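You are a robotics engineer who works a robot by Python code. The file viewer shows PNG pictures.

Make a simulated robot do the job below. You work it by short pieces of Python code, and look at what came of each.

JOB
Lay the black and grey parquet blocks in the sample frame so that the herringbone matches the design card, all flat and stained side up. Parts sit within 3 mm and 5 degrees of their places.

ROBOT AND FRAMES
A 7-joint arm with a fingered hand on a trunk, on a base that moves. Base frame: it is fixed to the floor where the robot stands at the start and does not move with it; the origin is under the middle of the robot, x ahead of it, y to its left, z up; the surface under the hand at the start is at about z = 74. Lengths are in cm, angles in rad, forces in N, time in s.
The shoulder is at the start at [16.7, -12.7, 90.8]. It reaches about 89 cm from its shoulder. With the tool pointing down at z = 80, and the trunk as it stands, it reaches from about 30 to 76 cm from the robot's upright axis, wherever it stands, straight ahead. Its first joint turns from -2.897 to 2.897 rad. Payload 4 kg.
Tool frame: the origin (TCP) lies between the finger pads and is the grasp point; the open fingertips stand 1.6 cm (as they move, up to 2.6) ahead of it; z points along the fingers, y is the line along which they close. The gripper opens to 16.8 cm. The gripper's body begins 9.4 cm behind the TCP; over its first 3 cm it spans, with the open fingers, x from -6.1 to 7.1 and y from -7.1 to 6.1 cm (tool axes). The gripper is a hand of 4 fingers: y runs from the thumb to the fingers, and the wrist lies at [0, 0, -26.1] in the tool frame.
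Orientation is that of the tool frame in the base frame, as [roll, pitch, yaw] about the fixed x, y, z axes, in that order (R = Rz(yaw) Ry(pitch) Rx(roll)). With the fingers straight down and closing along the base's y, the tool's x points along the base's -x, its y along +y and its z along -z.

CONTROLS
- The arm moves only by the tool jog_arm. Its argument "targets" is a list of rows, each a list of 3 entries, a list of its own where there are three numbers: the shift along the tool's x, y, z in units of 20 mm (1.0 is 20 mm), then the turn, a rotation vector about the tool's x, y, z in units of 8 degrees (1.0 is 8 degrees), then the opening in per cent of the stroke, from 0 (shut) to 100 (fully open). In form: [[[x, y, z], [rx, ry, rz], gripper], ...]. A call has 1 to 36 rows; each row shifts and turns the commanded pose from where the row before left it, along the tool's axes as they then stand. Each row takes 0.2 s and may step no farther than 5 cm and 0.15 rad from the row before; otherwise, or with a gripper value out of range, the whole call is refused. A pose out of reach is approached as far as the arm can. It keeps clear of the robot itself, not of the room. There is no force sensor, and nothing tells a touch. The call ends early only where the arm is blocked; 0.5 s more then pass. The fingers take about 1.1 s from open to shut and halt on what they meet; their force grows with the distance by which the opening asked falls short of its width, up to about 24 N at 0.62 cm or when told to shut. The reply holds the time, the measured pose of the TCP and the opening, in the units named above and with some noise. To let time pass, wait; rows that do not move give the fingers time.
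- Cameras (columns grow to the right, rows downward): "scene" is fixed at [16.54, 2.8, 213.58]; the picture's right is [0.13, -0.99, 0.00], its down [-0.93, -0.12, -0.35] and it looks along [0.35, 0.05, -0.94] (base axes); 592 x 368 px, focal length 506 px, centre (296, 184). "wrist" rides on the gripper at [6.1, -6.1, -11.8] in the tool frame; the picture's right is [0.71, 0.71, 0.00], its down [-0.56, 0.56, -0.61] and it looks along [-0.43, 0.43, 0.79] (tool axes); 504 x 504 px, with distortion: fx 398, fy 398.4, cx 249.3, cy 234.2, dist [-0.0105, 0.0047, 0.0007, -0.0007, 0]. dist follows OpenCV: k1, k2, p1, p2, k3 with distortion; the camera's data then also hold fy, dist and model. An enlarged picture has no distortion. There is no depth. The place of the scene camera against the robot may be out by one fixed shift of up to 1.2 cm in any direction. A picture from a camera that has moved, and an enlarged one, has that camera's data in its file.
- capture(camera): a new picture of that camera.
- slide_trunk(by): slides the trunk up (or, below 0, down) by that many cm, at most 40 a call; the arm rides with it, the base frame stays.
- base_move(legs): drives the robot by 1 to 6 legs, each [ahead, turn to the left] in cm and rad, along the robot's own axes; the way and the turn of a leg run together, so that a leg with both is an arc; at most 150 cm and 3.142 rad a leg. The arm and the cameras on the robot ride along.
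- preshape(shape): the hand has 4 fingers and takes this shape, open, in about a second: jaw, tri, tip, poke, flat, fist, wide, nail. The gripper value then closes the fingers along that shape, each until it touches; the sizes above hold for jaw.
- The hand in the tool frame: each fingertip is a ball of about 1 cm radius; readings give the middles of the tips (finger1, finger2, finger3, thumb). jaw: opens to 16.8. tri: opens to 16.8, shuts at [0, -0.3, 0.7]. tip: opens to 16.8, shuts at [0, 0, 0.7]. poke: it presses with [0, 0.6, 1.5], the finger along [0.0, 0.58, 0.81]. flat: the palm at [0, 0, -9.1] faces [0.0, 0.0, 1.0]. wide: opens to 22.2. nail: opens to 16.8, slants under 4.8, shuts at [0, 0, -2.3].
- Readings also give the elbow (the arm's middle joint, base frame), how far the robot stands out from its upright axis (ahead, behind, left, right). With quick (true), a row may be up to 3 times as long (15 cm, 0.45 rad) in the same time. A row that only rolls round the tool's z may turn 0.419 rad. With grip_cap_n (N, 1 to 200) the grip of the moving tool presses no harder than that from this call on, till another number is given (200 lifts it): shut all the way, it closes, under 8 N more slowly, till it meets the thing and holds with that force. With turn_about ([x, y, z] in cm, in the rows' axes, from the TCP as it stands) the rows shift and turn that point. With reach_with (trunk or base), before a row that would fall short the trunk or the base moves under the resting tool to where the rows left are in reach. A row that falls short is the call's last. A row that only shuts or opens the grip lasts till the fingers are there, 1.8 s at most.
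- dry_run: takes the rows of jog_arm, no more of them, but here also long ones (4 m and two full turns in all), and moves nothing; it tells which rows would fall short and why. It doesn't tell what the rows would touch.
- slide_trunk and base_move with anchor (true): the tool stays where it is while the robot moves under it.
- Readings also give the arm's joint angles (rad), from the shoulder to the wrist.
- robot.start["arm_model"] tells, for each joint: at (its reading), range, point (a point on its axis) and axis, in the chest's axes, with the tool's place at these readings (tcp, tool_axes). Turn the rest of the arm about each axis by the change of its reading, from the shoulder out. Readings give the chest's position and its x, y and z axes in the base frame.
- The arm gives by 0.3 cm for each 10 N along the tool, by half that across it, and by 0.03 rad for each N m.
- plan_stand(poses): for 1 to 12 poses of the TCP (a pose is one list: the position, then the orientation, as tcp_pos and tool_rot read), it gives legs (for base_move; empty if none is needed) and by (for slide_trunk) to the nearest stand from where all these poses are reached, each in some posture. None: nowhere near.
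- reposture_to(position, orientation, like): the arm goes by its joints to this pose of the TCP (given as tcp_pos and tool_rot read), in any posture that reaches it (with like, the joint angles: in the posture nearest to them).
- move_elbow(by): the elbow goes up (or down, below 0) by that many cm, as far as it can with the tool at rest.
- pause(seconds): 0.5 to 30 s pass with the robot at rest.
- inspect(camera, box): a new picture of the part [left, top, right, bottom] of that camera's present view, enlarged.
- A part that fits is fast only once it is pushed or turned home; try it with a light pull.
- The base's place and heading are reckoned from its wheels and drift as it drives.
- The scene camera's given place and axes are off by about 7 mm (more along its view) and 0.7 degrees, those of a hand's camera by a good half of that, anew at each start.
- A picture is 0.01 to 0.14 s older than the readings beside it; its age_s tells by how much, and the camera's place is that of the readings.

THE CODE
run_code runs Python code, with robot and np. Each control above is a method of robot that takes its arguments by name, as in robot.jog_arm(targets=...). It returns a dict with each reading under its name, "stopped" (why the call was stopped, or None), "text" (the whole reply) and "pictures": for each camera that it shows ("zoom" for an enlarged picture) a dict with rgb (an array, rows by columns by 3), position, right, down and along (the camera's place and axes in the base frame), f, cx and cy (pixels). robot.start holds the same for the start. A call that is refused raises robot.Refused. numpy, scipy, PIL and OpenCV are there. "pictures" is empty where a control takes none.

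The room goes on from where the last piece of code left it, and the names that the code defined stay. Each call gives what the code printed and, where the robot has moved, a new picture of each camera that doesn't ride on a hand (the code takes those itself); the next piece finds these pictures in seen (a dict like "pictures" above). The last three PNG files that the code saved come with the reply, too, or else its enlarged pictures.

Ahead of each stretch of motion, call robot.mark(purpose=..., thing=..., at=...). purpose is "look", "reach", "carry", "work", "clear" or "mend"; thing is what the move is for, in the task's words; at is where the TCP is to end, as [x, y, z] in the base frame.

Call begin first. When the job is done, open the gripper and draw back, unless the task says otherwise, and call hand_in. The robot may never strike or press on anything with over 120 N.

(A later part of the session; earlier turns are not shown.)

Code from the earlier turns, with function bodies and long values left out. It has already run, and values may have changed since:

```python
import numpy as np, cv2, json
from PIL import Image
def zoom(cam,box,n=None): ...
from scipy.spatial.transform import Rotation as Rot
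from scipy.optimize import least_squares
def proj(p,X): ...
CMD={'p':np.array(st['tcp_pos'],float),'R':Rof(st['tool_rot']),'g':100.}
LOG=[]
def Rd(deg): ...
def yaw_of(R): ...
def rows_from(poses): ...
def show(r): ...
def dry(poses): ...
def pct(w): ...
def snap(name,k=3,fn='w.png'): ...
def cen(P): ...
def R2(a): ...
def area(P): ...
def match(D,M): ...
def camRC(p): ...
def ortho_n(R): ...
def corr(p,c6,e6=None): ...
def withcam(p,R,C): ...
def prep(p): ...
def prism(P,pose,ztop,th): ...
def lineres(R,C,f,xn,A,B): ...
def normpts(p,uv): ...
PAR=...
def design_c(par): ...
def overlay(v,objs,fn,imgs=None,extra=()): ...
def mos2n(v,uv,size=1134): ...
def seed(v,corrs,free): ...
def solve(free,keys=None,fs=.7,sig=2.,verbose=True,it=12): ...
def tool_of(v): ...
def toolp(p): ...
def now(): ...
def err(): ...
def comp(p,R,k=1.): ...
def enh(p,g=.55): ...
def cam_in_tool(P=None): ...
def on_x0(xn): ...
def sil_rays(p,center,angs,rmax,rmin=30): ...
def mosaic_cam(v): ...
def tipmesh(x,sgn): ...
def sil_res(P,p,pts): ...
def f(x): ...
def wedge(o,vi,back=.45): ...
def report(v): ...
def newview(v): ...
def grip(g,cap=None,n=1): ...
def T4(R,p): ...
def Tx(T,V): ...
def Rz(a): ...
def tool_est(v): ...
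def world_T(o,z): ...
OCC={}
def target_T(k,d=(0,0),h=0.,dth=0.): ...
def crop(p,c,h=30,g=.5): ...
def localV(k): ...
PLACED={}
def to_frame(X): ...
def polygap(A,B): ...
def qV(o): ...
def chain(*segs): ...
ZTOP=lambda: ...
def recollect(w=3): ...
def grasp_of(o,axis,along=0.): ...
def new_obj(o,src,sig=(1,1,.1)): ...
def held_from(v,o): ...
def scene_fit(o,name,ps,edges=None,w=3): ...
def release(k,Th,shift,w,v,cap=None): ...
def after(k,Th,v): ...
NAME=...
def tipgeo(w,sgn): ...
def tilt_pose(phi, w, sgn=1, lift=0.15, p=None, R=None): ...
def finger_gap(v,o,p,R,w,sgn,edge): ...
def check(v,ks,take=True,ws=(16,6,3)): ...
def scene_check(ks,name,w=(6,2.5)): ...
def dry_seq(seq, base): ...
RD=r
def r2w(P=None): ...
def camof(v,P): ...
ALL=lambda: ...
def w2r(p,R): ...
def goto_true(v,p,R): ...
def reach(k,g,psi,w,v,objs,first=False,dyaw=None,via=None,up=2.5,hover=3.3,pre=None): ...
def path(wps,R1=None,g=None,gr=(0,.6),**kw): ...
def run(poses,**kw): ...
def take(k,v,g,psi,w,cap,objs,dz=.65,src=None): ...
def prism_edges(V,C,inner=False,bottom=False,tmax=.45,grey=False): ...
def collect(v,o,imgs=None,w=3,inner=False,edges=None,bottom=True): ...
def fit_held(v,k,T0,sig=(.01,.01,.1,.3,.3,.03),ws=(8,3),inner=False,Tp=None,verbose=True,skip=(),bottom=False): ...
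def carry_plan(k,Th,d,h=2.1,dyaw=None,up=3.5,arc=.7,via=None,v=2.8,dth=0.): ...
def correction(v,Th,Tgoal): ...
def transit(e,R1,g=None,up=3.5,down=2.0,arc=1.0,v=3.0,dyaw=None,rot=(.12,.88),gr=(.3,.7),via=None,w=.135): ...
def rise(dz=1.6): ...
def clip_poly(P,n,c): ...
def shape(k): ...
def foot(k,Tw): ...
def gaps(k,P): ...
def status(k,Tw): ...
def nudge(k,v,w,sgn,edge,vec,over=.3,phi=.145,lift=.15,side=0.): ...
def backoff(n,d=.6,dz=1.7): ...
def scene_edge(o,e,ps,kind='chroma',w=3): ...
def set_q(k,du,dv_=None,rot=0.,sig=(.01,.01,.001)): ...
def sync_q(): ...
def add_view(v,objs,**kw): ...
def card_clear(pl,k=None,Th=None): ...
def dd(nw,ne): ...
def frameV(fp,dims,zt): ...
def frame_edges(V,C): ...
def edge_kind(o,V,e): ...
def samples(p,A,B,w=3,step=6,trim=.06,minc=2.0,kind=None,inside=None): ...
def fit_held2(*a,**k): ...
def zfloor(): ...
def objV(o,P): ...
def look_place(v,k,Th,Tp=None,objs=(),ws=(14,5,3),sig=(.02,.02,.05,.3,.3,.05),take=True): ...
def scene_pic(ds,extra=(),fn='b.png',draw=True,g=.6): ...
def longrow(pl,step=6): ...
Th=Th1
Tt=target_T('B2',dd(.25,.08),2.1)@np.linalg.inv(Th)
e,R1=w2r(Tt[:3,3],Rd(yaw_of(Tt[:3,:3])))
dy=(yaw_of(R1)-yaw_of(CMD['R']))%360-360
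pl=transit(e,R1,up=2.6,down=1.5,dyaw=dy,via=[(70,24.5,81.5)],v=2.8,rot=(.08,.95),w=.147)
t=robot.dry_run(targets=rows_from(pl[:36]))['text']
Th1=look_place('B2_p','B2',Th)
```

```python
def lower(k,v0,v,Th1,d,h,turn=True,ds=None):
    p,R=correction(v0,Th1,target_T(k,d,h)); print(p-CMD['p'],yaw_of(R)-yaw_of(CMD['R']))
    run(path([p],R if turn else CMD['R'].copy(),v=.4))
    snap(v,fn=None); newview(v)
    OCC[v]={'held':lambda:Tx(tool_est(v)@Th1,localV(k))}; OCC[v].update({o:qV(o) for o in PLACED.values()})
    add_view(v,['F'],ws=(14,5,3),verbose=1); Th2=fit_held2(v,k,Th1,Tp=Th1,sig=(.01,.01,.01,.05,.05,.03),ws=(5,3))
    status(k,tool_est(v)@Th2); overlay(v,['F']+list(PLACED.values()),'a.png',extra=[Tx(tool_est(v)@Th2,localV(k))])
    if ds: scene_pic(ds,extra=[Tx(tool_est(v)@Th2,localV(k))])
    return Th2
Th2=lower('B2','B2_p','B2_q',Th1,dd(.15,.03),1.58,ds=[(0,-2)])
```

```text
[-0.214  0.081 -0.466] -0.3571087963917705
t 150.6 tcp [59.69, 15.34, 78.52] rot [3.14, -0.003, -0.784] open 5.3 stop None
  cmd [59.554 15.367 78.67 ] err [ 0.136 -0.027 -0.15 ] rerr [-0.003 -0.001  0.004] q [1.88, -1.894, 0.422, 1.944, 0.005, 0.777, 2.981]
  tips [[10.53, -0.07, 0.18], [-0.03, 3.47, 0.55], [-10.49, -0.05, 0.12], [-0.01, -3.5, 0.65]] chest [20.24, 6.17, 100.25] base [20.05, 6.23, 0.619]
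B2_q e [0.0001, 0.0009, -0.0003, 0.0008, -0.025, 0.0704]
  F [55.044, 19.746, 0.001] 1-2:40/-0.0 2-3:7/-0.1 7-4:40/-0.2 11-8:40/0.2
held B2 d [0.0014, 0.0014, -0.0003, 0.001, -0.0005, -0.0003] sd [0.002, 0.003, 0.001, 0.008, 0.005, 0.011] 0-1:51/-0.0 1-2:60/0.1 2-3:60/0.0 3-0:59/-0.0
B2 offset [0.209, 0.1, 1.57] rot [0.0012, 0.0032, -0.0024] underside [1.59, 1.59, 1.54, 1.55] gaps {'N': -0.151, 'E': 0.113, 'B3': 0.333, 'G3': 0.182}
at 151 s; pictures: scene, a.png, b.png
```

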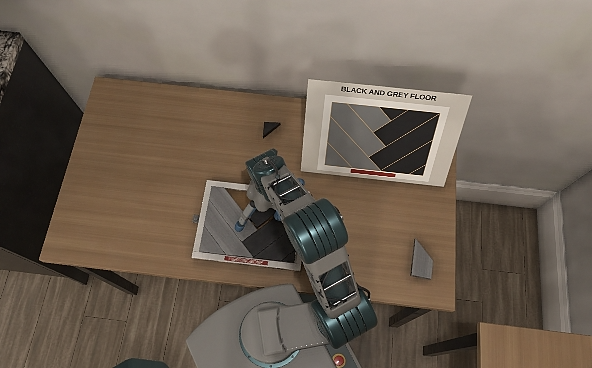

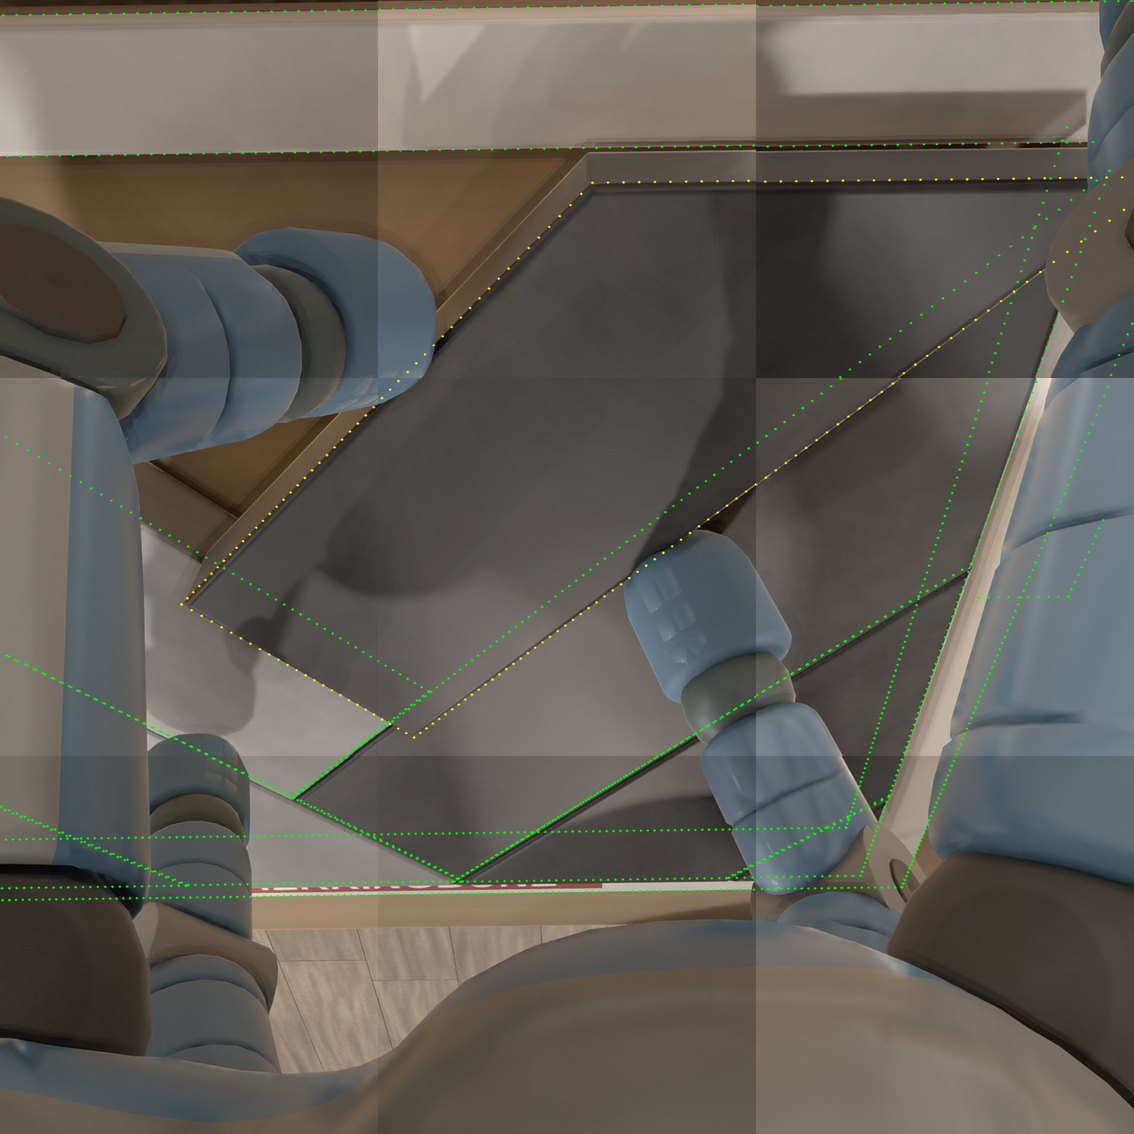

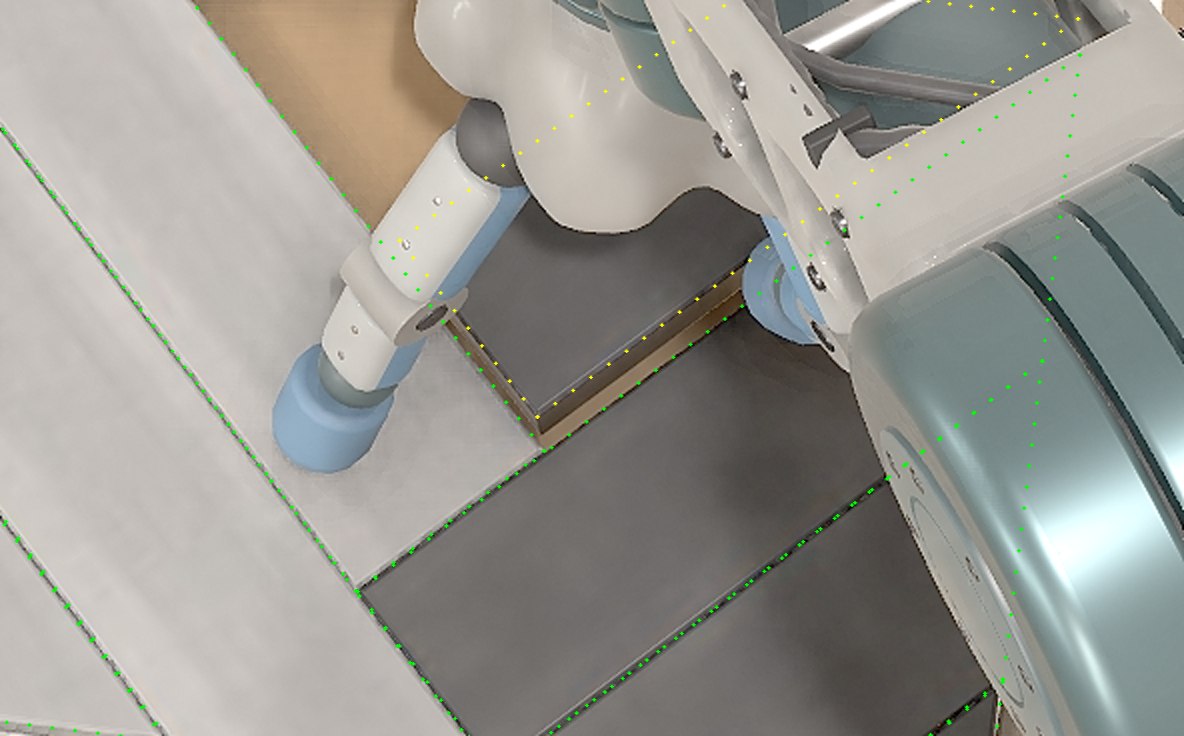

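```python
release('B2',Th2,[0,0,0],6.5,'B2_o')
ps=scene_pic([(0,-2)],draw=False)
```

```text
t 151.9 tcp [59.68, 15.33, 78.52] rot [3.14, -0.003, -0.784] open 6.56 stop None
  cmd [59.554 15.367 78.67 ] err [ 0.126 -0.037 -0.15 ] rerr [-0.003 -0.001  0.004] q [1.88, -1.894, 0.422, 1.944, 0.005, 0.775, 2.981]
  tips [[12.28, 0.03, -1.23], [-0.04, 4.22, 0.68], [-12.31, -0.02, -1.19], [0.0, -4.08, 0.56]] chest [20.23, 6.16, 100.25] base [20.05, 6.23, 0.619]
hand says B2 offset [0.194, 0.096, 1.542] rot [0.0014, 0.003, -0.0023] underside [1.56, 1.57, 1.52, 1.53] gaps {'N': -0.137, 'E': 0.109, 'B3': 0.32, 'G3': 0.175}
B2_o e [0.0001, 0.0009, -0.0004, -0.0092, -0.0207, 0.0442]
  F [55.042, 19.747, 0.001] 1-2:40/-0.0 2-3:40/-0.0 7-4:40/-0.1 11-8:40/0.1
  q_B2 [60.06, 15.09, 0.004] 0-1:40/0.0
B2 offset [0.099, 0.19, 0.0] rot [0.0, 0.0, 0.0029] underside [0.0, 0.0, 0.0, 0.0] gaps {'N': -0.068, 'E': 0.228, 'B3': 0.321, 'G3': 0.039}
at 152 s; pictures: scene, a.png, b.png
```

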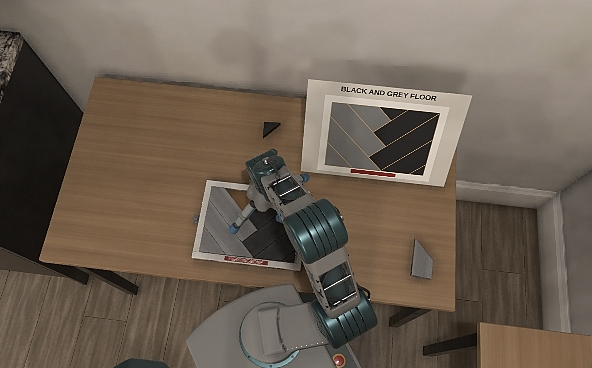

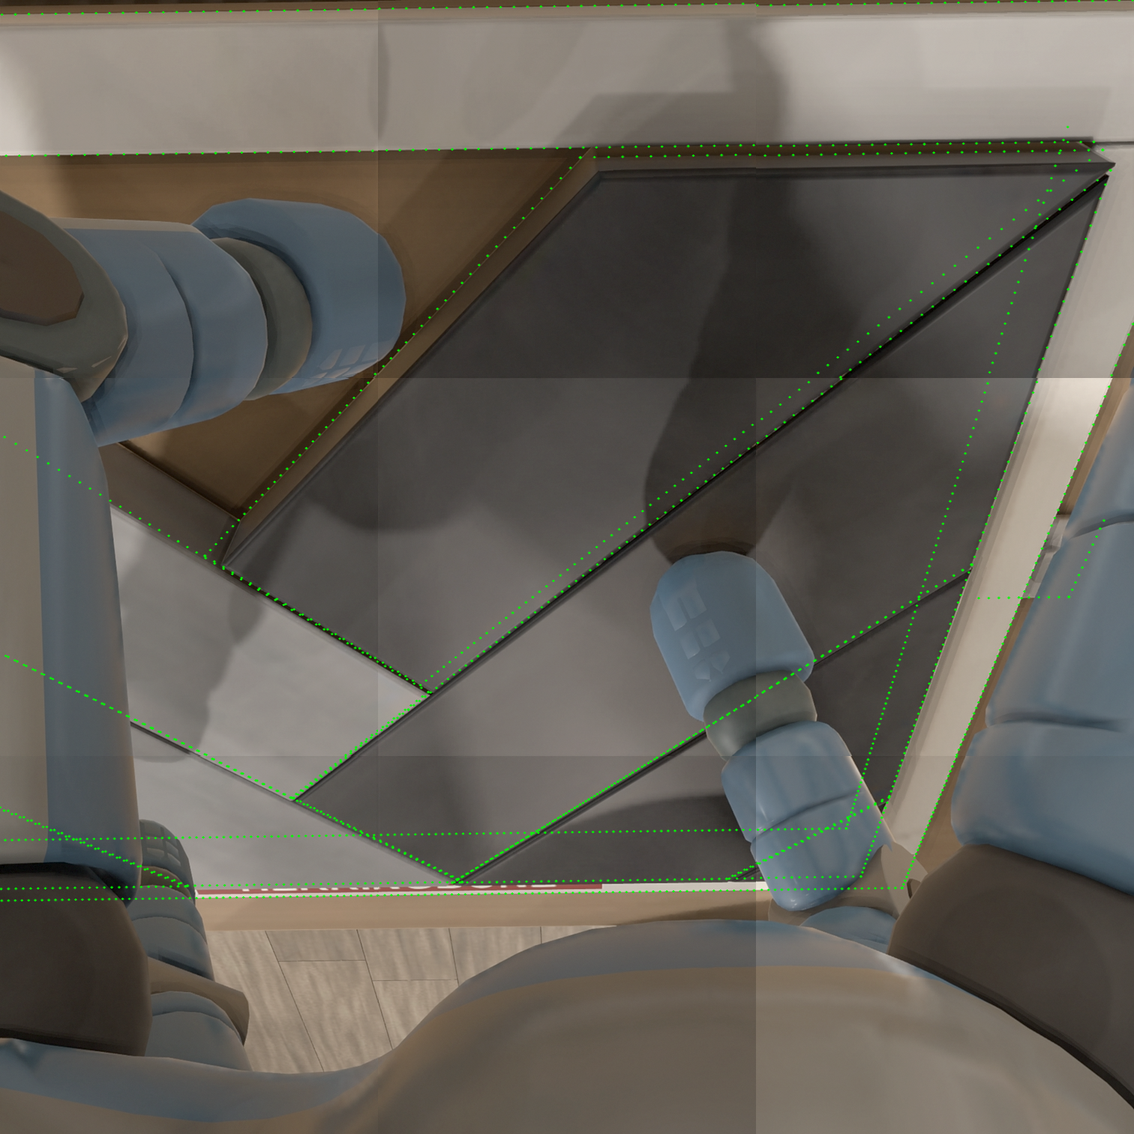

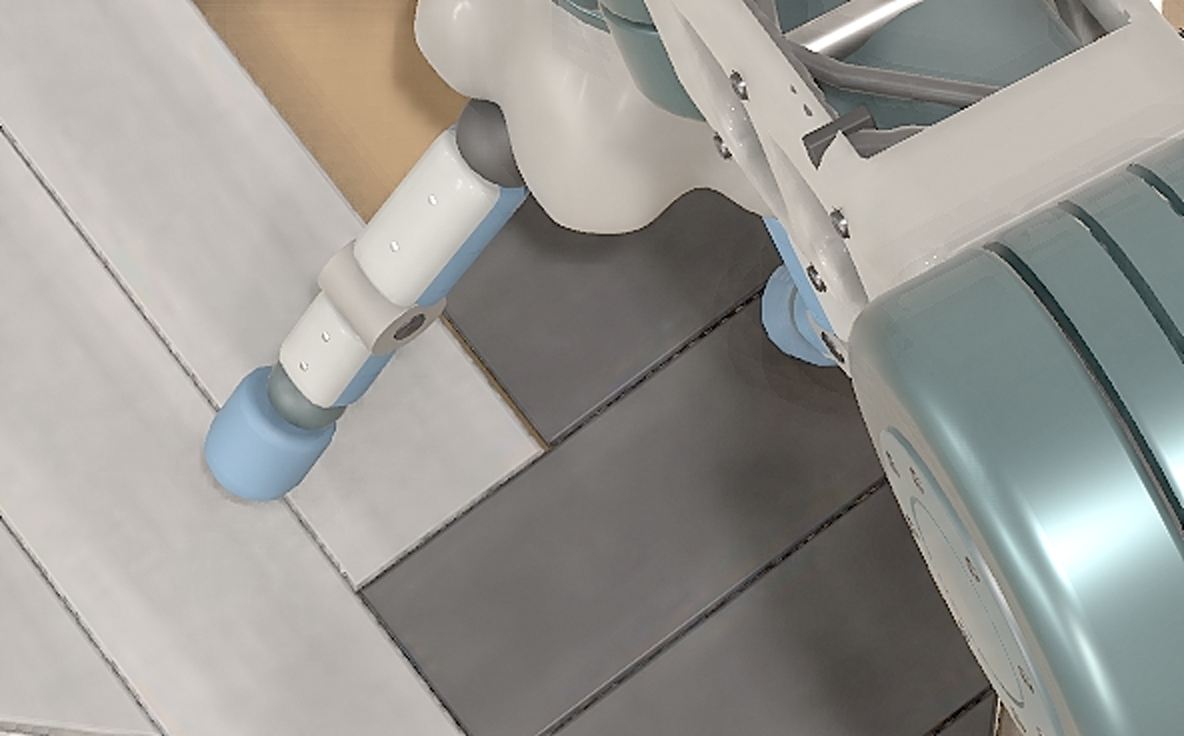

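```python
check('B2_o',['B2'],take=False,ws=(10,5,3))
```

```text
B2_o e [0.0001, 0.0009, -0.0004, -0.009, -0.0213, 0.0434]
  F [55.043, 19.746, 0.001] 1-2:40/-0.0 2-3:40/-0.0 7-4:40/-0.1 11-8:40/0.1
  q_B2 [59.917, 14.944, 0.004] 0-1:40/0.0
B2 offset [-0.044, 0.044, 0.0] rot [0.0, 0.0, 0.0034] underside [0.0, 0.0, 0.0, 0.0] gaps {'N': 0.072, 'E': 0.085, 'B3': 0.113, 'G3': 0.039}
at 152 s; pictures: a.png
```

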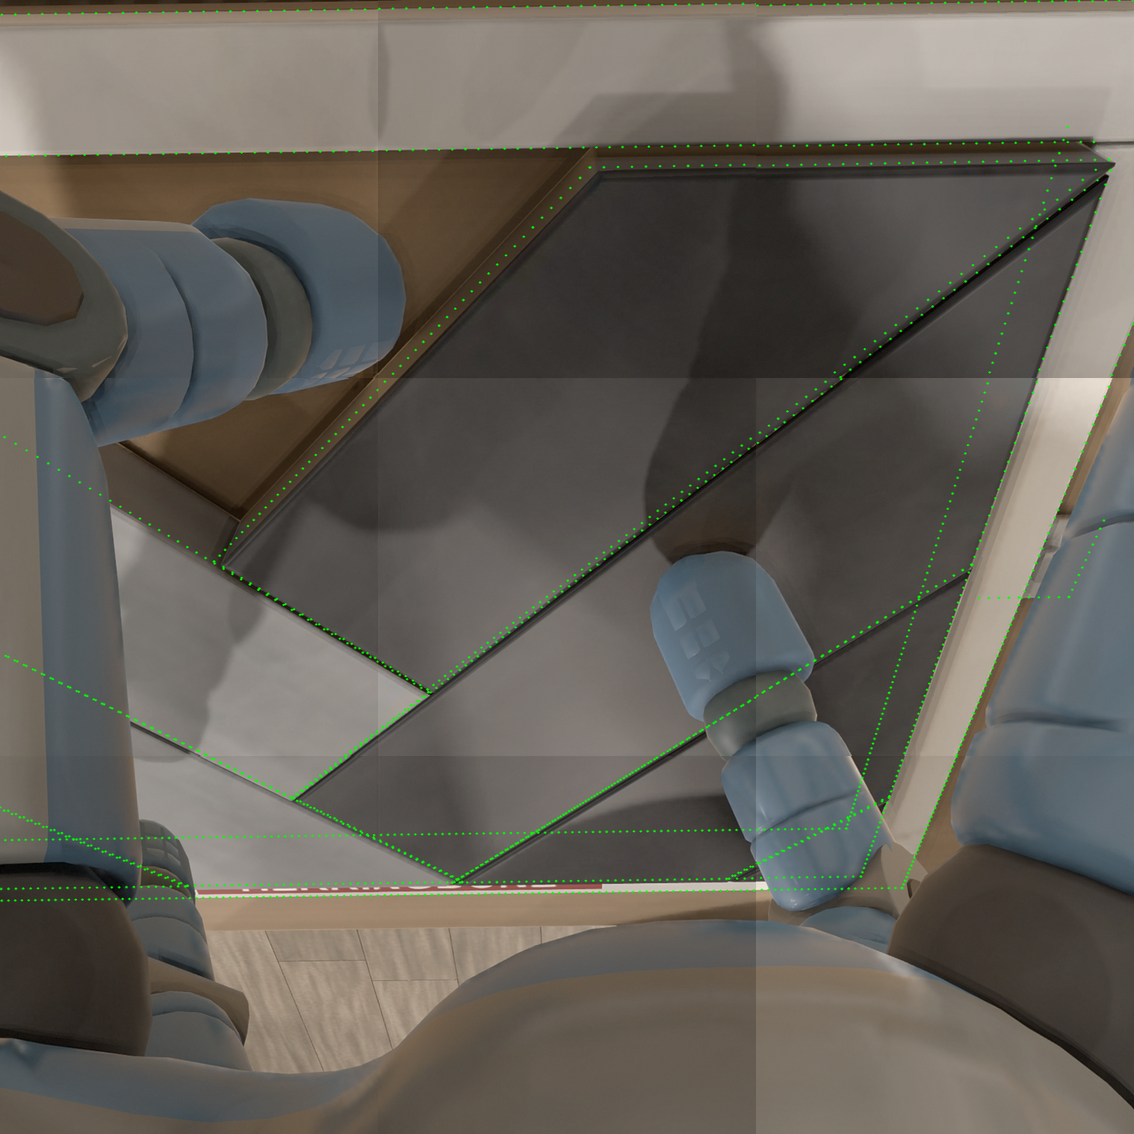

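```python
v='B2_o'
ims=[]
R_,C_=camof(v,PAR)
for box in ([400,30,504,134],[220,30,324,134],[70,200,174,304],[150,260,254,364]):
    p=zoom('wrist',box); im=enh(p,.55).copy(); q=withcam(p,R_,C_)
    for o in ['q_B2','q_B3','q_G3']:
        V=objV(o,PAR); n_=len(V)//2
        for i in range(n_):
            a,b=V[i],V[(i+1)%n_]
            for u in proj(q,a+np.linspace(0,1,int(np.linalg.norm(b-a)*4)+1)[:,None]*(b-a)):
                if abs(u).max()<3000: cv2.circle(im,tuple(np.round(u*8).astype(int)),9,(0,255,0) if o!='q_B2' else (255,255,0),-1,cv2.LINE_AA,3)
    ims.append(im)
Image.fromarray(np.vstack([np.hstack(ims[:2]),np.hstack(ims[2:])])).save('b.png')
```

```text
at 152 s; pictures: b.png
```

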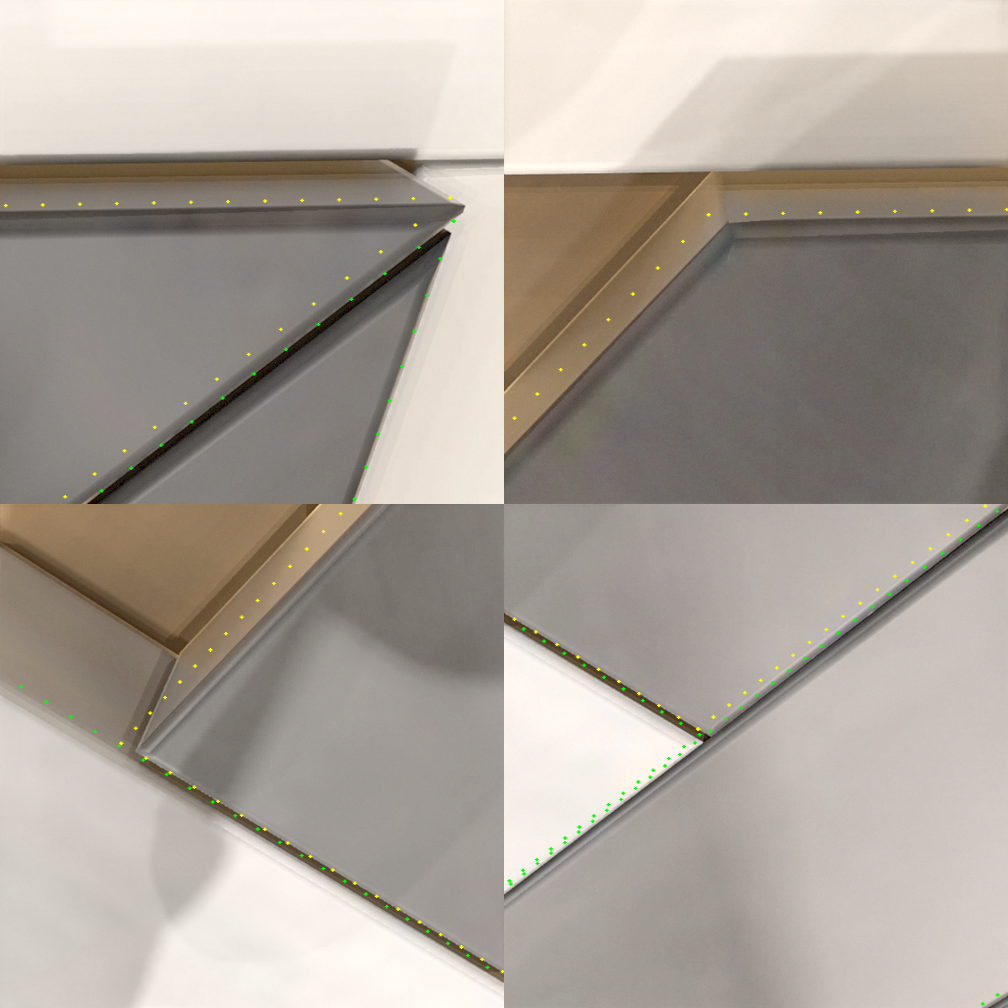

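```python
set_q('B2',(-0.10,-0.04))
g,psi=grasp_of('p_G4',-135); print(g,psi)
p,R=w2r([g[0],g[1],ZTOP()+3.0],Rd(psi))
for via in [None,[(57,-6,82.5)],[(58,-8,82.5)],[(60,-10,82)]]:
    pl=transit(p,R,pct(6.9),up=2.5,down=1.5,arc=.8,via=via,rot=(.08,.9)); t=robot.dry_run(targets=rows_from(pl[:36]))['text']
    print(via,len(pl),card_clear(pl),t.split('fingertips')[0])
```

```text
[ 49.879 -28.329] -184.01271226935174
None 23 5.9 every row is in reach

[(57, -6, 82.5)] 23 5.9 every row is in reach

[(58, -8, 82.5)] 24 5.9 every row is in reach

[(60, -10, 82)] 25 4.5 every row is in reach
at 152 s; pictures: scene
```

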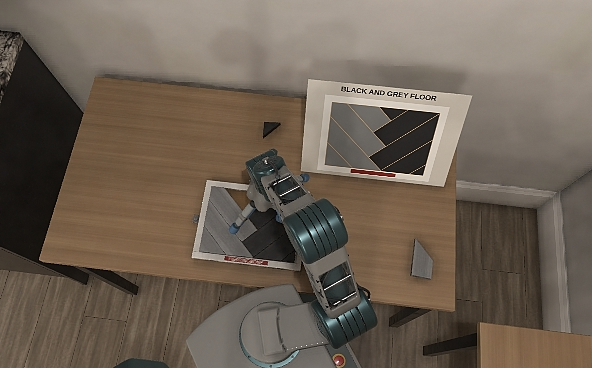

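```python
reach('G4',g,psi,6.9,'G4_h',['p_G4'],via=[(57,-6,82.5)],up=2.5,hover=3.0)
ps=scene_pic([(4,3),(4,-6)])
scene_edge('q_G3',(3,4),ps); scene_edge('q_B2',(3,0),ps)
```

```text
23 every row is in reach

STOPPED time: 155.4
tcp_pos: [55.67, -12.18, 82.43]
tool_rot: [-3.131, -0.005, -0.314]
opening: 7.03
shape: tip
fingertips: [[12.42, 0.05, -1.31], [0.0, 4.35, 0.79], [-12.42, 0.08, -1.25], [0.06, -4.42, 0.56]]
joint angles: [2.243, -1.454, 0.178, 2.126, -0.01, 0.833, 1.719]
elbow: [32.26, -8.31, 125.11]
joints allow a turn about the tool's z of: [1.222, -1.222]
trunk travel left (down, up): [-48.3, 10.7]
robot x, y, heading: [20.05, 6.23, 0.619]
stands out: [29.6, 25.9, 26.7, 47.1]
chest position: [20.09, 6.13, 99.9]
chest axes: [[0.8161, 0.5779, 0.0008], [-0.5779, 0.8161, 0.0003], [-0.0005, -0.0007, 1.0]]
stopped in row 15: the arm was blocked (arm near the robot's body); the commanded pose is now the measured one
t 155.4 tcp [55.67, -12.18, 82.43] rot [-3.131, -0.005, -0.314] open 7.03 stop stopped in row 15: the arm was blocked (arm near the robot's body); the commanded pose is now the measured one
  cmd [ 49.751 -28.232  78.646] err [ 5.919 16.052  3.784] rerr [ 0.009 -0.007 -0.253] q [2.243, -1.454, 0.178, 2.126, -0.01, 0.833, 1.719]
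  tips [[12.42, 0.05, -1.31], [0.0, 4.35, 0.79], [-12.42, 0.08, -1.25], [0.06, -4.42, 0.56]] chest [20.09, 6.13, 99.9] base [20.05, 6.23, 0.619]
Traceback (most recent call last):
  File "code107", line 1, in <module>
    reach('G4',g,psi,6.9,'G4_h',['p_G4'],via=[(57,-6,82.5)],up=2.5,hover=3.0)
    ~~~~~^^^^^^^^^^^^^^^^^^^^^^^^^^^^^^^^^^^^^^^^^^^^^^^^^^^^^^^^^^^^^^^^^^^^
  File "code55", line 8, in reach
    run(pl); snap(v,fn=None); add_view(v,objs,ws=(14,5,3),verbose=1); overlay(v,objs,'a.png')
    ~~~^^^^
  File "code57", line 11, in run
    Rt,pt=now(); CMD['p']=(np.array(r['tcp_pos'])+pt)/2; CMD['R']=Slerp([0,1],Rot.from_matrix([Rt,Rof(r['tool_rot'])]))(.5).as_matrix(); raise RuntimeError('stopped')
                                                                                                                                         ^^^^^^^^^^^^^^^^^^^^^^^^^^^^^
RuntimeError: stopped
at 155 s; pictures: scene
```

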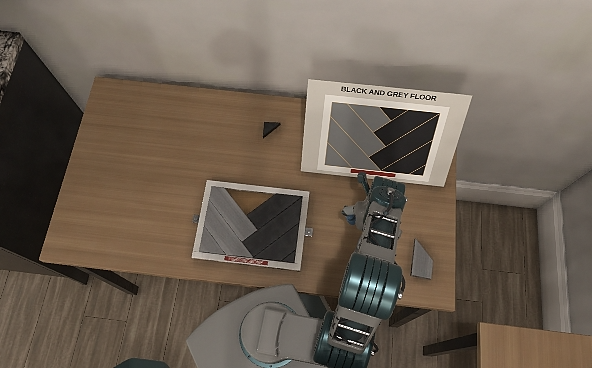

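```python
for L in LOG[22:]:
    r=L[3]; print(r['time'],r['tcp_pos'],r['elbow'],r['joint angles'][:4])
ps=scene_pic([(4,3),(4,-6)])
scene_edge('q_G3',(3,4),ps); scene_edge('q_B2',(3,0),ps)
print(robot.start['arm_model'])
```

```text
49.5 [71.59, 49.14, 79.02] [55.5, 25.78, 109.99] [0.836, -1.178, 1.031, 0.833]
51.9 [71.62, 49.21, 76.23] [55.45, 26.46, 108.83] [0.84, -1.18, 1.073, 0.852]
56.2 [47.66, 31.21, 78.57] [40.27, 9.72, 122.37] [1.456, -2.08, 0.382, 1.979]
57.3 [47.38, 31.23, 77.89] [40.4, 10.41, 122.16] [1.45, -2.086, 0.4, 1.983]
59.0 [47.52, 31.31, 77.76] [40.43, 10.19, 122.29] [1.45, -2.082, 0.4, 1.983]
65.4 [52.77, 42.99, 78.86] [45.42, 19.07, 119.57] [1.051, -1.698, 0.583, 1.642]
68.0 [52.79, 43.17, 76.14] [45.6, 20.22, 118.76] [1.044, -1.693, 0.637, 1.656]
74.2 [50.69, 27.21, 78.98] [40.78, 7.26, 123.1] [1.489, -1.981, 0.309, 2.075]
75.3 [50.9, 27.15, 78.53] [40.81, 7.32, 123.4] [1.489, -1.979, 0.316, 2.079]
76.6 [50.91, 27.16, 78.48] [40.9, 7.6, 123.23] [1.489, -1.979, 0.318, 2.079]
78.7 [49.9, 27.95, 77.95] [41.85, 6.66, 122.7] [1.529, -1.908, 0.339, 2.087]
80.5 [50.05, 27.8, 77.89] [41.46, 6.94, 122.83] [1.511, -1.916, 0.339, 2.087]
83.6 [54.9, 33.08, 77.93] [45.44, 10.5, 120.79] [1.4, -1.751, 0.48, 1.855]
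89.3 [65.31, -12.88, 79.06] [42.11, -8.88, 122.01] [1.979, -1.192, 0.414, 1.902]
92.1 [65.41, -13.05, 76.36] [43.28, -9.3, 120.61] [2.028, -1.246, 0.503, 1.88]
98.3 [54.14, 13.46, 78.96] [36.91, -0.07, 124.01] [1.918, -1.984, 0.246, 2.166]
99.2 [54.06, 13.54, 78.55] [37.03, 0.05, 123.66] [1.965, -2.023, 0.271, 2.143]
100.5 [54.04, 13.54, 78.54] [37.03, 0.05, 123.66] [1.965, -2.023, 0.271, 2.143]
102.5 [53.05, 12.91, 77.95] [38.27, 1.8, 122.18] [2.014, -2.082, 0.391, 2.004]
108.8 [80.22, 47.36, 78.83] [59.64, 27.13, 107.71] [0.623, -0.784, 1.133, 0.66]
111.3 [80.13, 47.14, 76.31] [59.9, 27.16, 106.97] [0.642, -0.806, 1.164, 0.689]
117.4 [57.33, 25.96, 79.22] [42.12, 7.24, 121.59] [1.716, -2.0, 0.501, 1.789]
122.4 [80.29, 47.18, 78.33] [59.57, 27.22, 107.41] [0.625, -0.782, 1.133, 0.667]
124.8 [80.51, 47.1, 76.16] [59.96, 27.51, 106.62] [0.625, -0.78, 1.168, 0.679]
125.7 [80.63, 47.03, 77.08] [59.97, 27.64, 107.02] [0.616, -0.768, 1.15, 0.675]
131.2 [57.42, 26.02, 78.94] [42.57, 7.0, 121.33] [1.658, -1.948, 0.464, 1.824]
131.9 [57.39, 25.94, 78.5] [42.7, 7.27, 120.98] [1.658, -1.95, 0.471, 1.833]
133.2 [57.38, 25.94, 78.55] [42.7, 7.27, 120.98] [1.658, -1.95, 0.469, 1.833]
135.1 [55.81, 26.01, 77.87] [43.51, 6.06, 121.15] [1.705, -1.888, 0.478, 1.857]
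139.0 [83.89, 27.34, 78.63] [59.87, 13.42, 111.76] [1.143, -1.058, 0.97, 0.972]
141.6 [84.07, 27.57, 76.37] [60.49, 13.35, 110.17] [1.159, -1.08, 1.026, 0.955]
142.5 [83.95, 27.6, 77.31] [59.89, 13.52, 110.81] [1.155, -1.077, 1.007, 0.955]
149.9 [59.88, 15.19, 79.15] [41.17, 1.6, 122.85] [1.88, -1.89, 0.414, 1.939]
150.6 [59.69, 15.34, 78.52] [41.29, 2.13, 122.94] [1.88, -1.894, 0.422, 1.944]
151.9 [59.68, 15.33, 78.52] [41.29, 2.13, 122.94] [1.88, -1.894, 0.422, 1.944]
155.4 [55.67, -12.18, 82.43] [32.26, -8.31, 125.11] [2.243, -1.454, 0.178, 2.126]
q_G3 (3, 4) chroma 182 t 0.02-0.97 outward offset at the two ends [-0.086 -0.044] normal [ 0.71 -0.71]
q_B2 (3, 0) chroma 136 t 0.09-0.96 outward offset at the two ends [-0.068 -0.12 ] normal [0.71 0.71]
{'at': [0.86691, -1.09607, -0.1035, 1.67569, -0.38083, 1.5694, -0.96098], 'range': [[-2.86234, 2.86234], [-2.35619, 2.35619], [-1.46608, 2.05949], [0.03491, 2.56563], [-1.46608, 1.46608], [-2.00713, 2.00713], [-3.00197, 3.00197]], 'point': [[6.0, 0.0, -15.97], [16.74, -12.66, -7.97], [16.74, -12.66, 0.01], [17.59, -12.46, 26.46], [38.19, -7.65, 30.03], [44.33, -3.36, 30.02], [44.33, -3.36, 23.02]], 'axis': [[0.0, 0.0, -1.0], [0.0, 0.0, -1.0], [-0.227, 0.9739, 0.0], [-0.227, 0.9739, 0.0], [-0.0014, -0.0003, -1.0], [-0.5728, 0.8197, 0.0005], [-0.0002, 0.0005, -1.0]], 'slides': [False, False, False, False, False, False, False], 'tcp': [44.32, -3.35, 3.94], 'tool_axes': [[-1.0, 0.0, 0.0002], [0.0, 1.0, 0.0005], [-0.0002, 0.0005, -1.0]]}
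at 155 s; pictures: b.png
```

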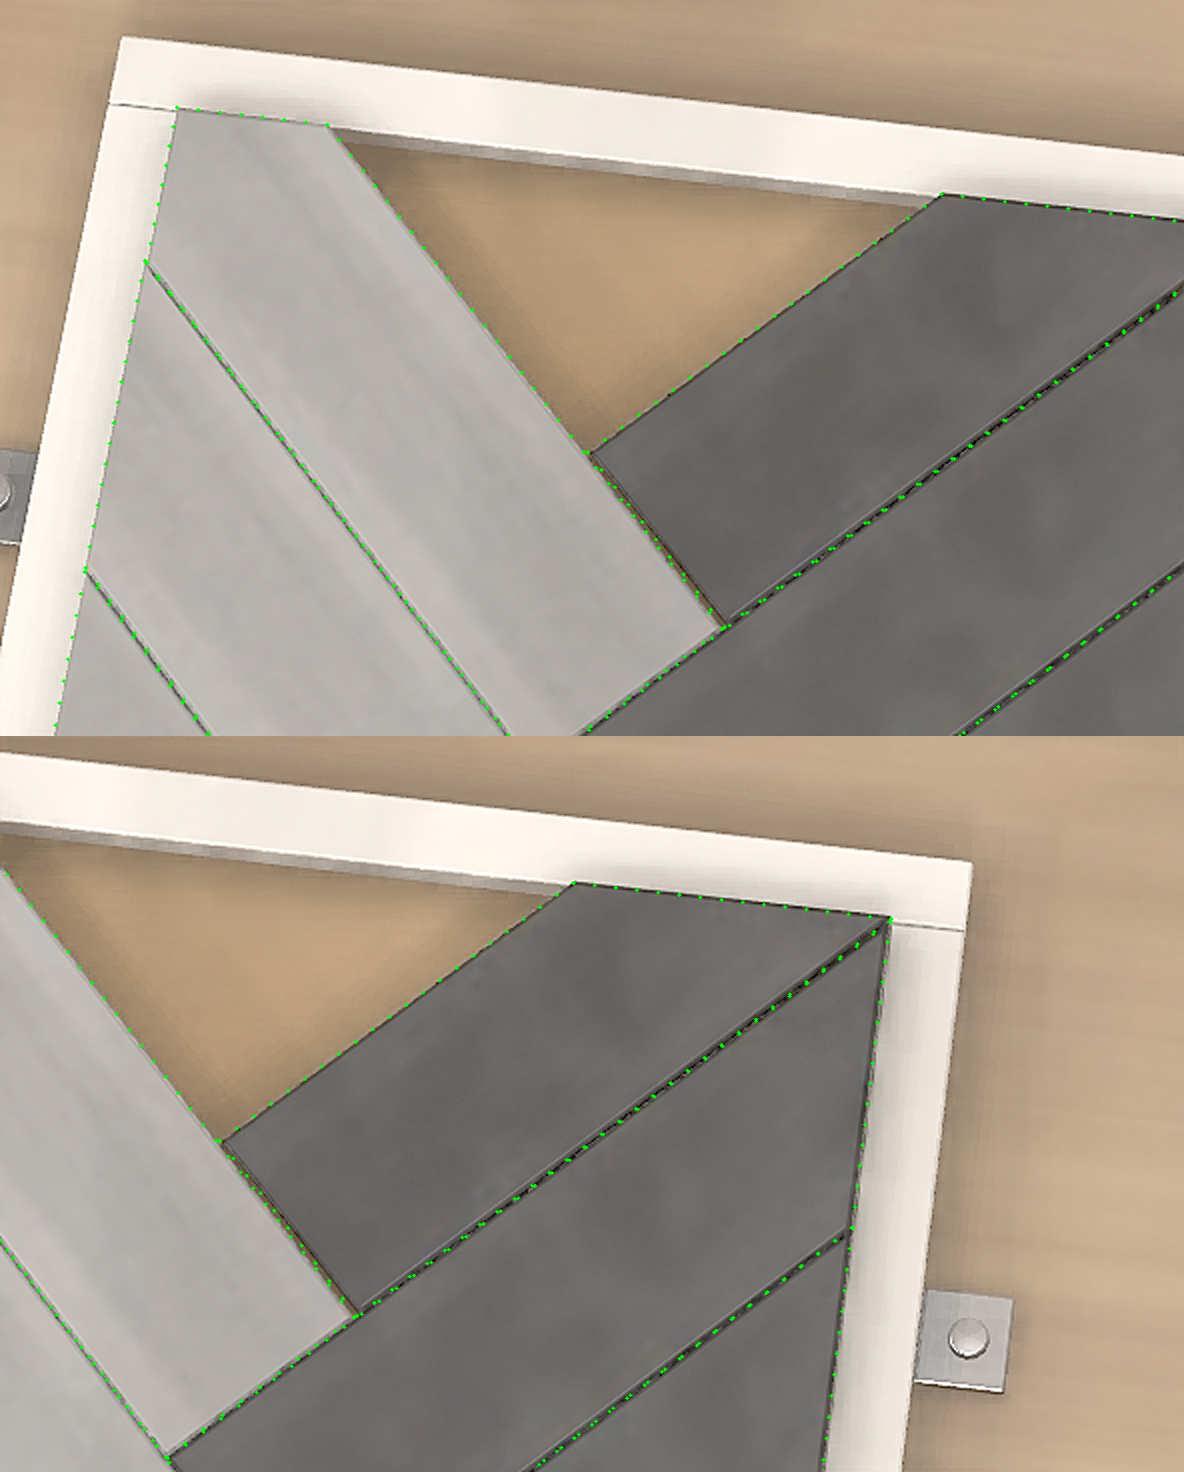

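```python
set_q('B2',(-0.10,-0.035),rot=0.003); set_q('G3',dd(-0.09,-0.065),rot=.0015)
AM=robot.start['arm_model']
def FK(q,rd=None):
    rd=rd or RD; T=np.eye(4); 
    for i in range(7):
        a=np.array(AM['axis'][i]); a=a/np.linalg.norm(a); pt=np.array(AM['point'][i]); Rr=Rot.from_rotvec(a*(q[i]-AM['at'][i])).as_matrix(); T=T@T4(Rr,pt-Rr@pt)
    Tt=T@T4(np.array(AM['tool_axes']).T,AM['tcp'])
    return T4(np.array(rd['chest axes']).T,rd['chest position'])@Tt
q0=np.array(RD['joint angles']); print(FK(q0)[:3,3],RD['tcp_pos'])
g,psi=grasp_of('p_G4',-135); p,R=w2r([g[0],g[1],ZTOP()+4.5],Rd(psi))
def IK(p,R,q1,qs):
    def f(x):
        T=FK(np.r_[q1,x]); return np.r_[T[:3,3]-p,30*Rot.from_matrix(T[:3,:3]@R.T).as_rotvec()]
    r=least_squares(f,qs[1:]); return np.r_[q1,r.x],r.cost
for q1 in (2.1,1.95,1.8):
    q,c=IK(p,R,q1,q0); print(q.round(3),c)
    print([FK(q0+(q-q0)*t)[:3,3].round(1).tolist() for t in np.linspace(0,1,6)])
```

```text
[ 55.625 -12.221  82.509] [55.67, -12.18, 82.43]
[ 2.1   -0.744  0.225  2.163  0.001  0.753  0.892] 4.818887490385977e-24
[[55.6, -12.2, 82.5], [55.2, -15.8, 82.0], [54.4, -19.2, 81.6], [53.2, -22.5, 81.1], [51.7, -25.5, 80.6], [49.8, -28.2, 80.1]]
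[ 1.95  -0.53   0.179  2.227  0.001  0.735  0.827] 1.0926937868952745e-27
[[55.6, -12.2, 82.5], [55.3, -16.1, 82.0], [54.5, -19.7, 81.5], [53.3, -23.0, 81.1], [51.7, -25.8, 80.6], [49.8, -28.2, 80.1]]
[ 1.8   -0.303  0.148  2.27   0.001  0.724  0.75 ] 6.186340912152449e-28
[[55.6, -12.2, 82.5], [55.5, -16.5, 82.0], [54.8, -20.3, 81.5], [53.5, -23.6, 81.1], [51.8, -26.3, 80.6], [49.8, -28.2, 80.1]]
at 155 s; pictures: none, as the robot has not moved
```

```python
p,R=w2r([g[0],g[1],ZTOP()+4.2],Rd(psi)); q,c=IK(p,R,1.95,q0)
robot.mark(purpose='reach',thing=NAME['G4'],at=(p-[0,0,3.6]).tolist())
r=robot.reposture_to(position=p.tolist(),orientation=Rot.from_matrix(R).as_euler('xyz').tolist(),like=q.tolist())
print(r['text'])
```

```text
time: 157.4
tcp_pos: [49.76, -28.25, 79.89]
tool_rot: [-3.14, 0.004, -0.064]
opening: 7.03
shape: tip
fingertips: [[12.42, 0.05, -1.31], [0.0, 4.35, 0.79], [-12.42, 0.08, -1.25], [0.06, -4.42, 0.56]]
joint angles: [2.004, -0.604, 0.204, 2.203, 0.0, 0.738, 0.852]
elbow: [34.22, -12.7, 124.82]
trunk travel left (down, up): [-48.3, 10.7]
robot x, y, heading: [20.05, 6.23, 0.619]
stands out: [26.2, 25.9, 26.7, 54.6]
chest position: [20.2, 6.25, 99.69]
chest axes: [[0.8162, 0.5778, 0.0], [-0.5778, 0.8162, 0.0001], [0.0001, -0.0001, 1.0]]
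at 157 s; pictures: scene
```

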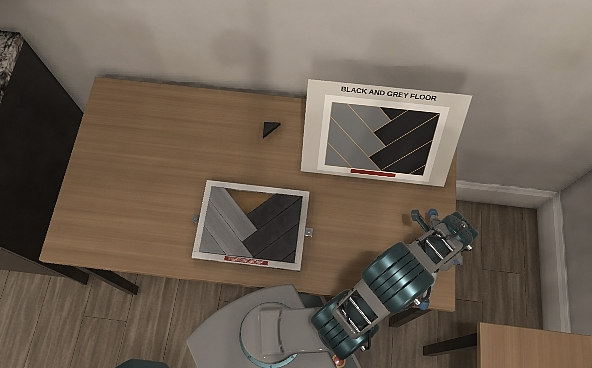

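```python
CMD['p'],CMD['R'],CMD['g']=p.copy(),R.copy(),pct(6.9); RD=r
LOG.append((CMD['p'].copy(),CMD['R'].copy(),CMD['g'],{k:v for k,v in r.items() if k!='pictures'})); show(r)
v='G4_h'; snap(v,fn=None); add_view(v,['p_G4'],ws=(24,8,3),verbose=1); overlay(v,['p_G4'],'a.png'); print(tool_est(v)[:3,3],ZTOP(),yaw_of(tool_est(v)[:3,:3]),grasp_of('p_G4',-135))
```

```text
t 157.4 tcp [49.76, -28.25, 79.89] rot [-3.14, 0.004, -0.064] open 7.03 stop None
  cmd [ 49.751 -28.232  79.846] err [ 0.009 -0.018  0.044] rerr [ 0.002  0.004 -0.003] q [2.004, -0.604, 0.204, 2.203, 0.0, 0.738, 0.852]
  tips [[12.42, 0.05, -1.31], [0.0, 4.35, 0.79], [-12.42, 0.08, -1.25], [0.06, -4.42, 0.56]] chest [20.2, 6.25, 99.69] base [20.05, 6.23, 0.619]
G4_h e [-0.0016, 0.002, 0.0004, -0.1166, 0.0455, -0.0391]
  p_G4 [49.901, -28.009, -0.856] 4-5:40/-0.1 1-2:40/0.2 2-3:40/-0.2 3-0:40/0.2
[ 49.959 -28.355  79.866] 75.64307573165013 175.80599554618033 (array([ 49.878, -28.326]), np.float64(-184.05805277476688))
at 157 s; pictures: a.png
```

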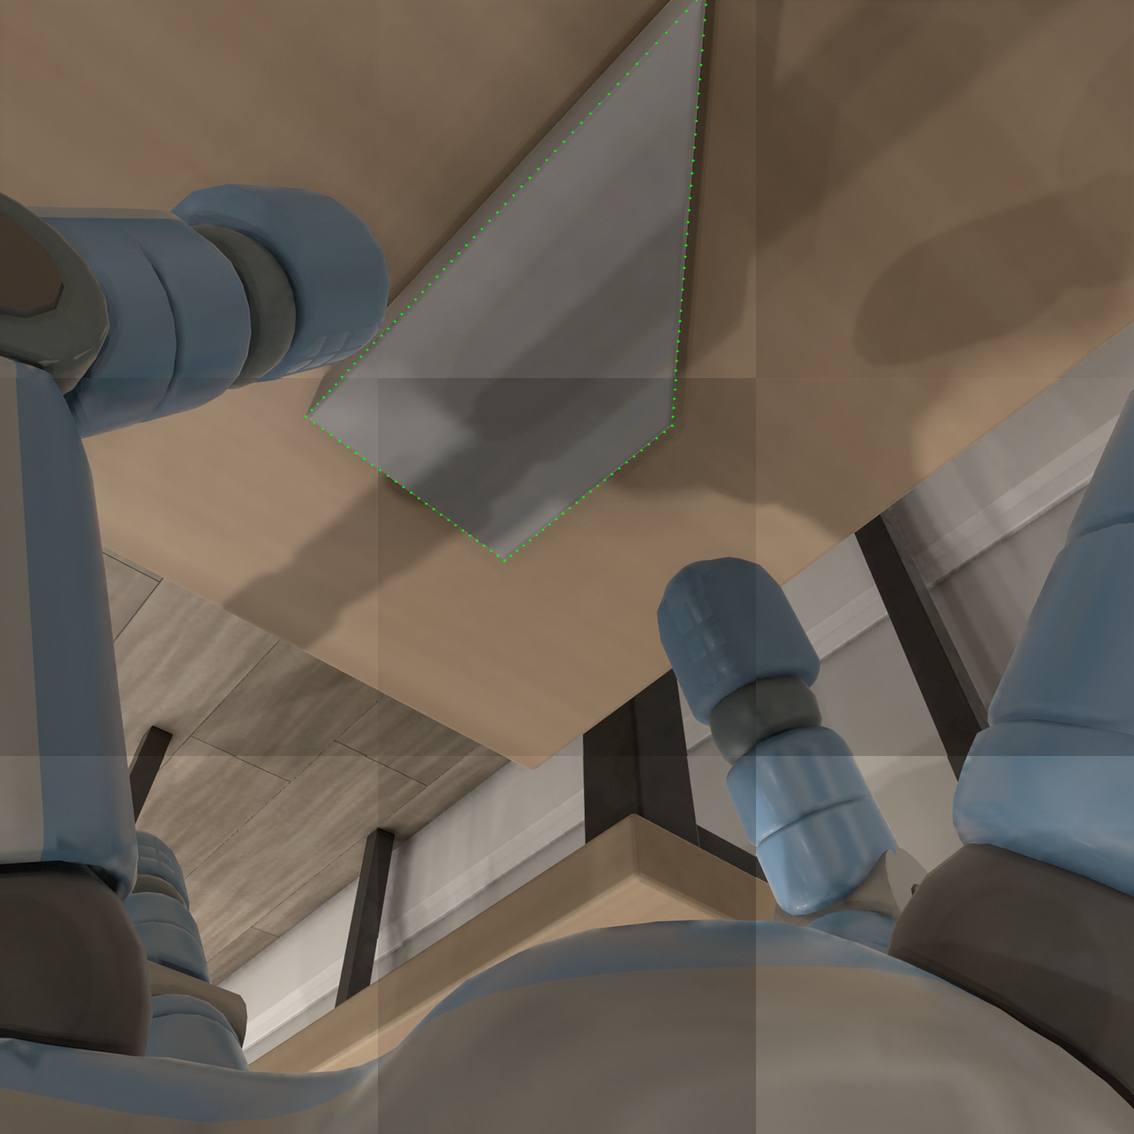

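```python
g,psi=grasp_of('p_G4',-135,along=.25)
Th=take('G4','G4_h',g,psi,4.7,3.8,[],dz=.55)
```

```text
[-0.33   0.044 -3.673]
t 160.3 tcp [49.5, -28.21, 76.05] rot [3.141, 0.004, -0.064] open 5.3 stop None
  cmd [ 49.421 -28.188  76.173] err [ 0.079 -0.022 -0.123] rerr [-0.     0.004 -0.005] q [1.998, -0.592, 0.304, 2.236, 0.002, 0.606, 0.845]
  tips [[11.39, -0.02, -0.46], [-0.02, 3.56, 0.64], [-11.34, 0.05, -0.53], [0.02, -3.55, 0.6]] chest [20.19, 6.25, 99.69] base [20.05, 6.23, 0.619]
G4_c e [-0.0024, 0.0023, 0.0003, -0.0414, 0.0206, 0.0009]
  p_G4z [49.847, -28.006, -0.855] 4-5:40/-0.1 1-2:40/0.1 2-3:28/-0.3 3-0:40/0.1
[ 0.154 -0.307  2.022] moved [-0.053  0.003  0.001]
at 160 s; pictures: scene, a.png
```

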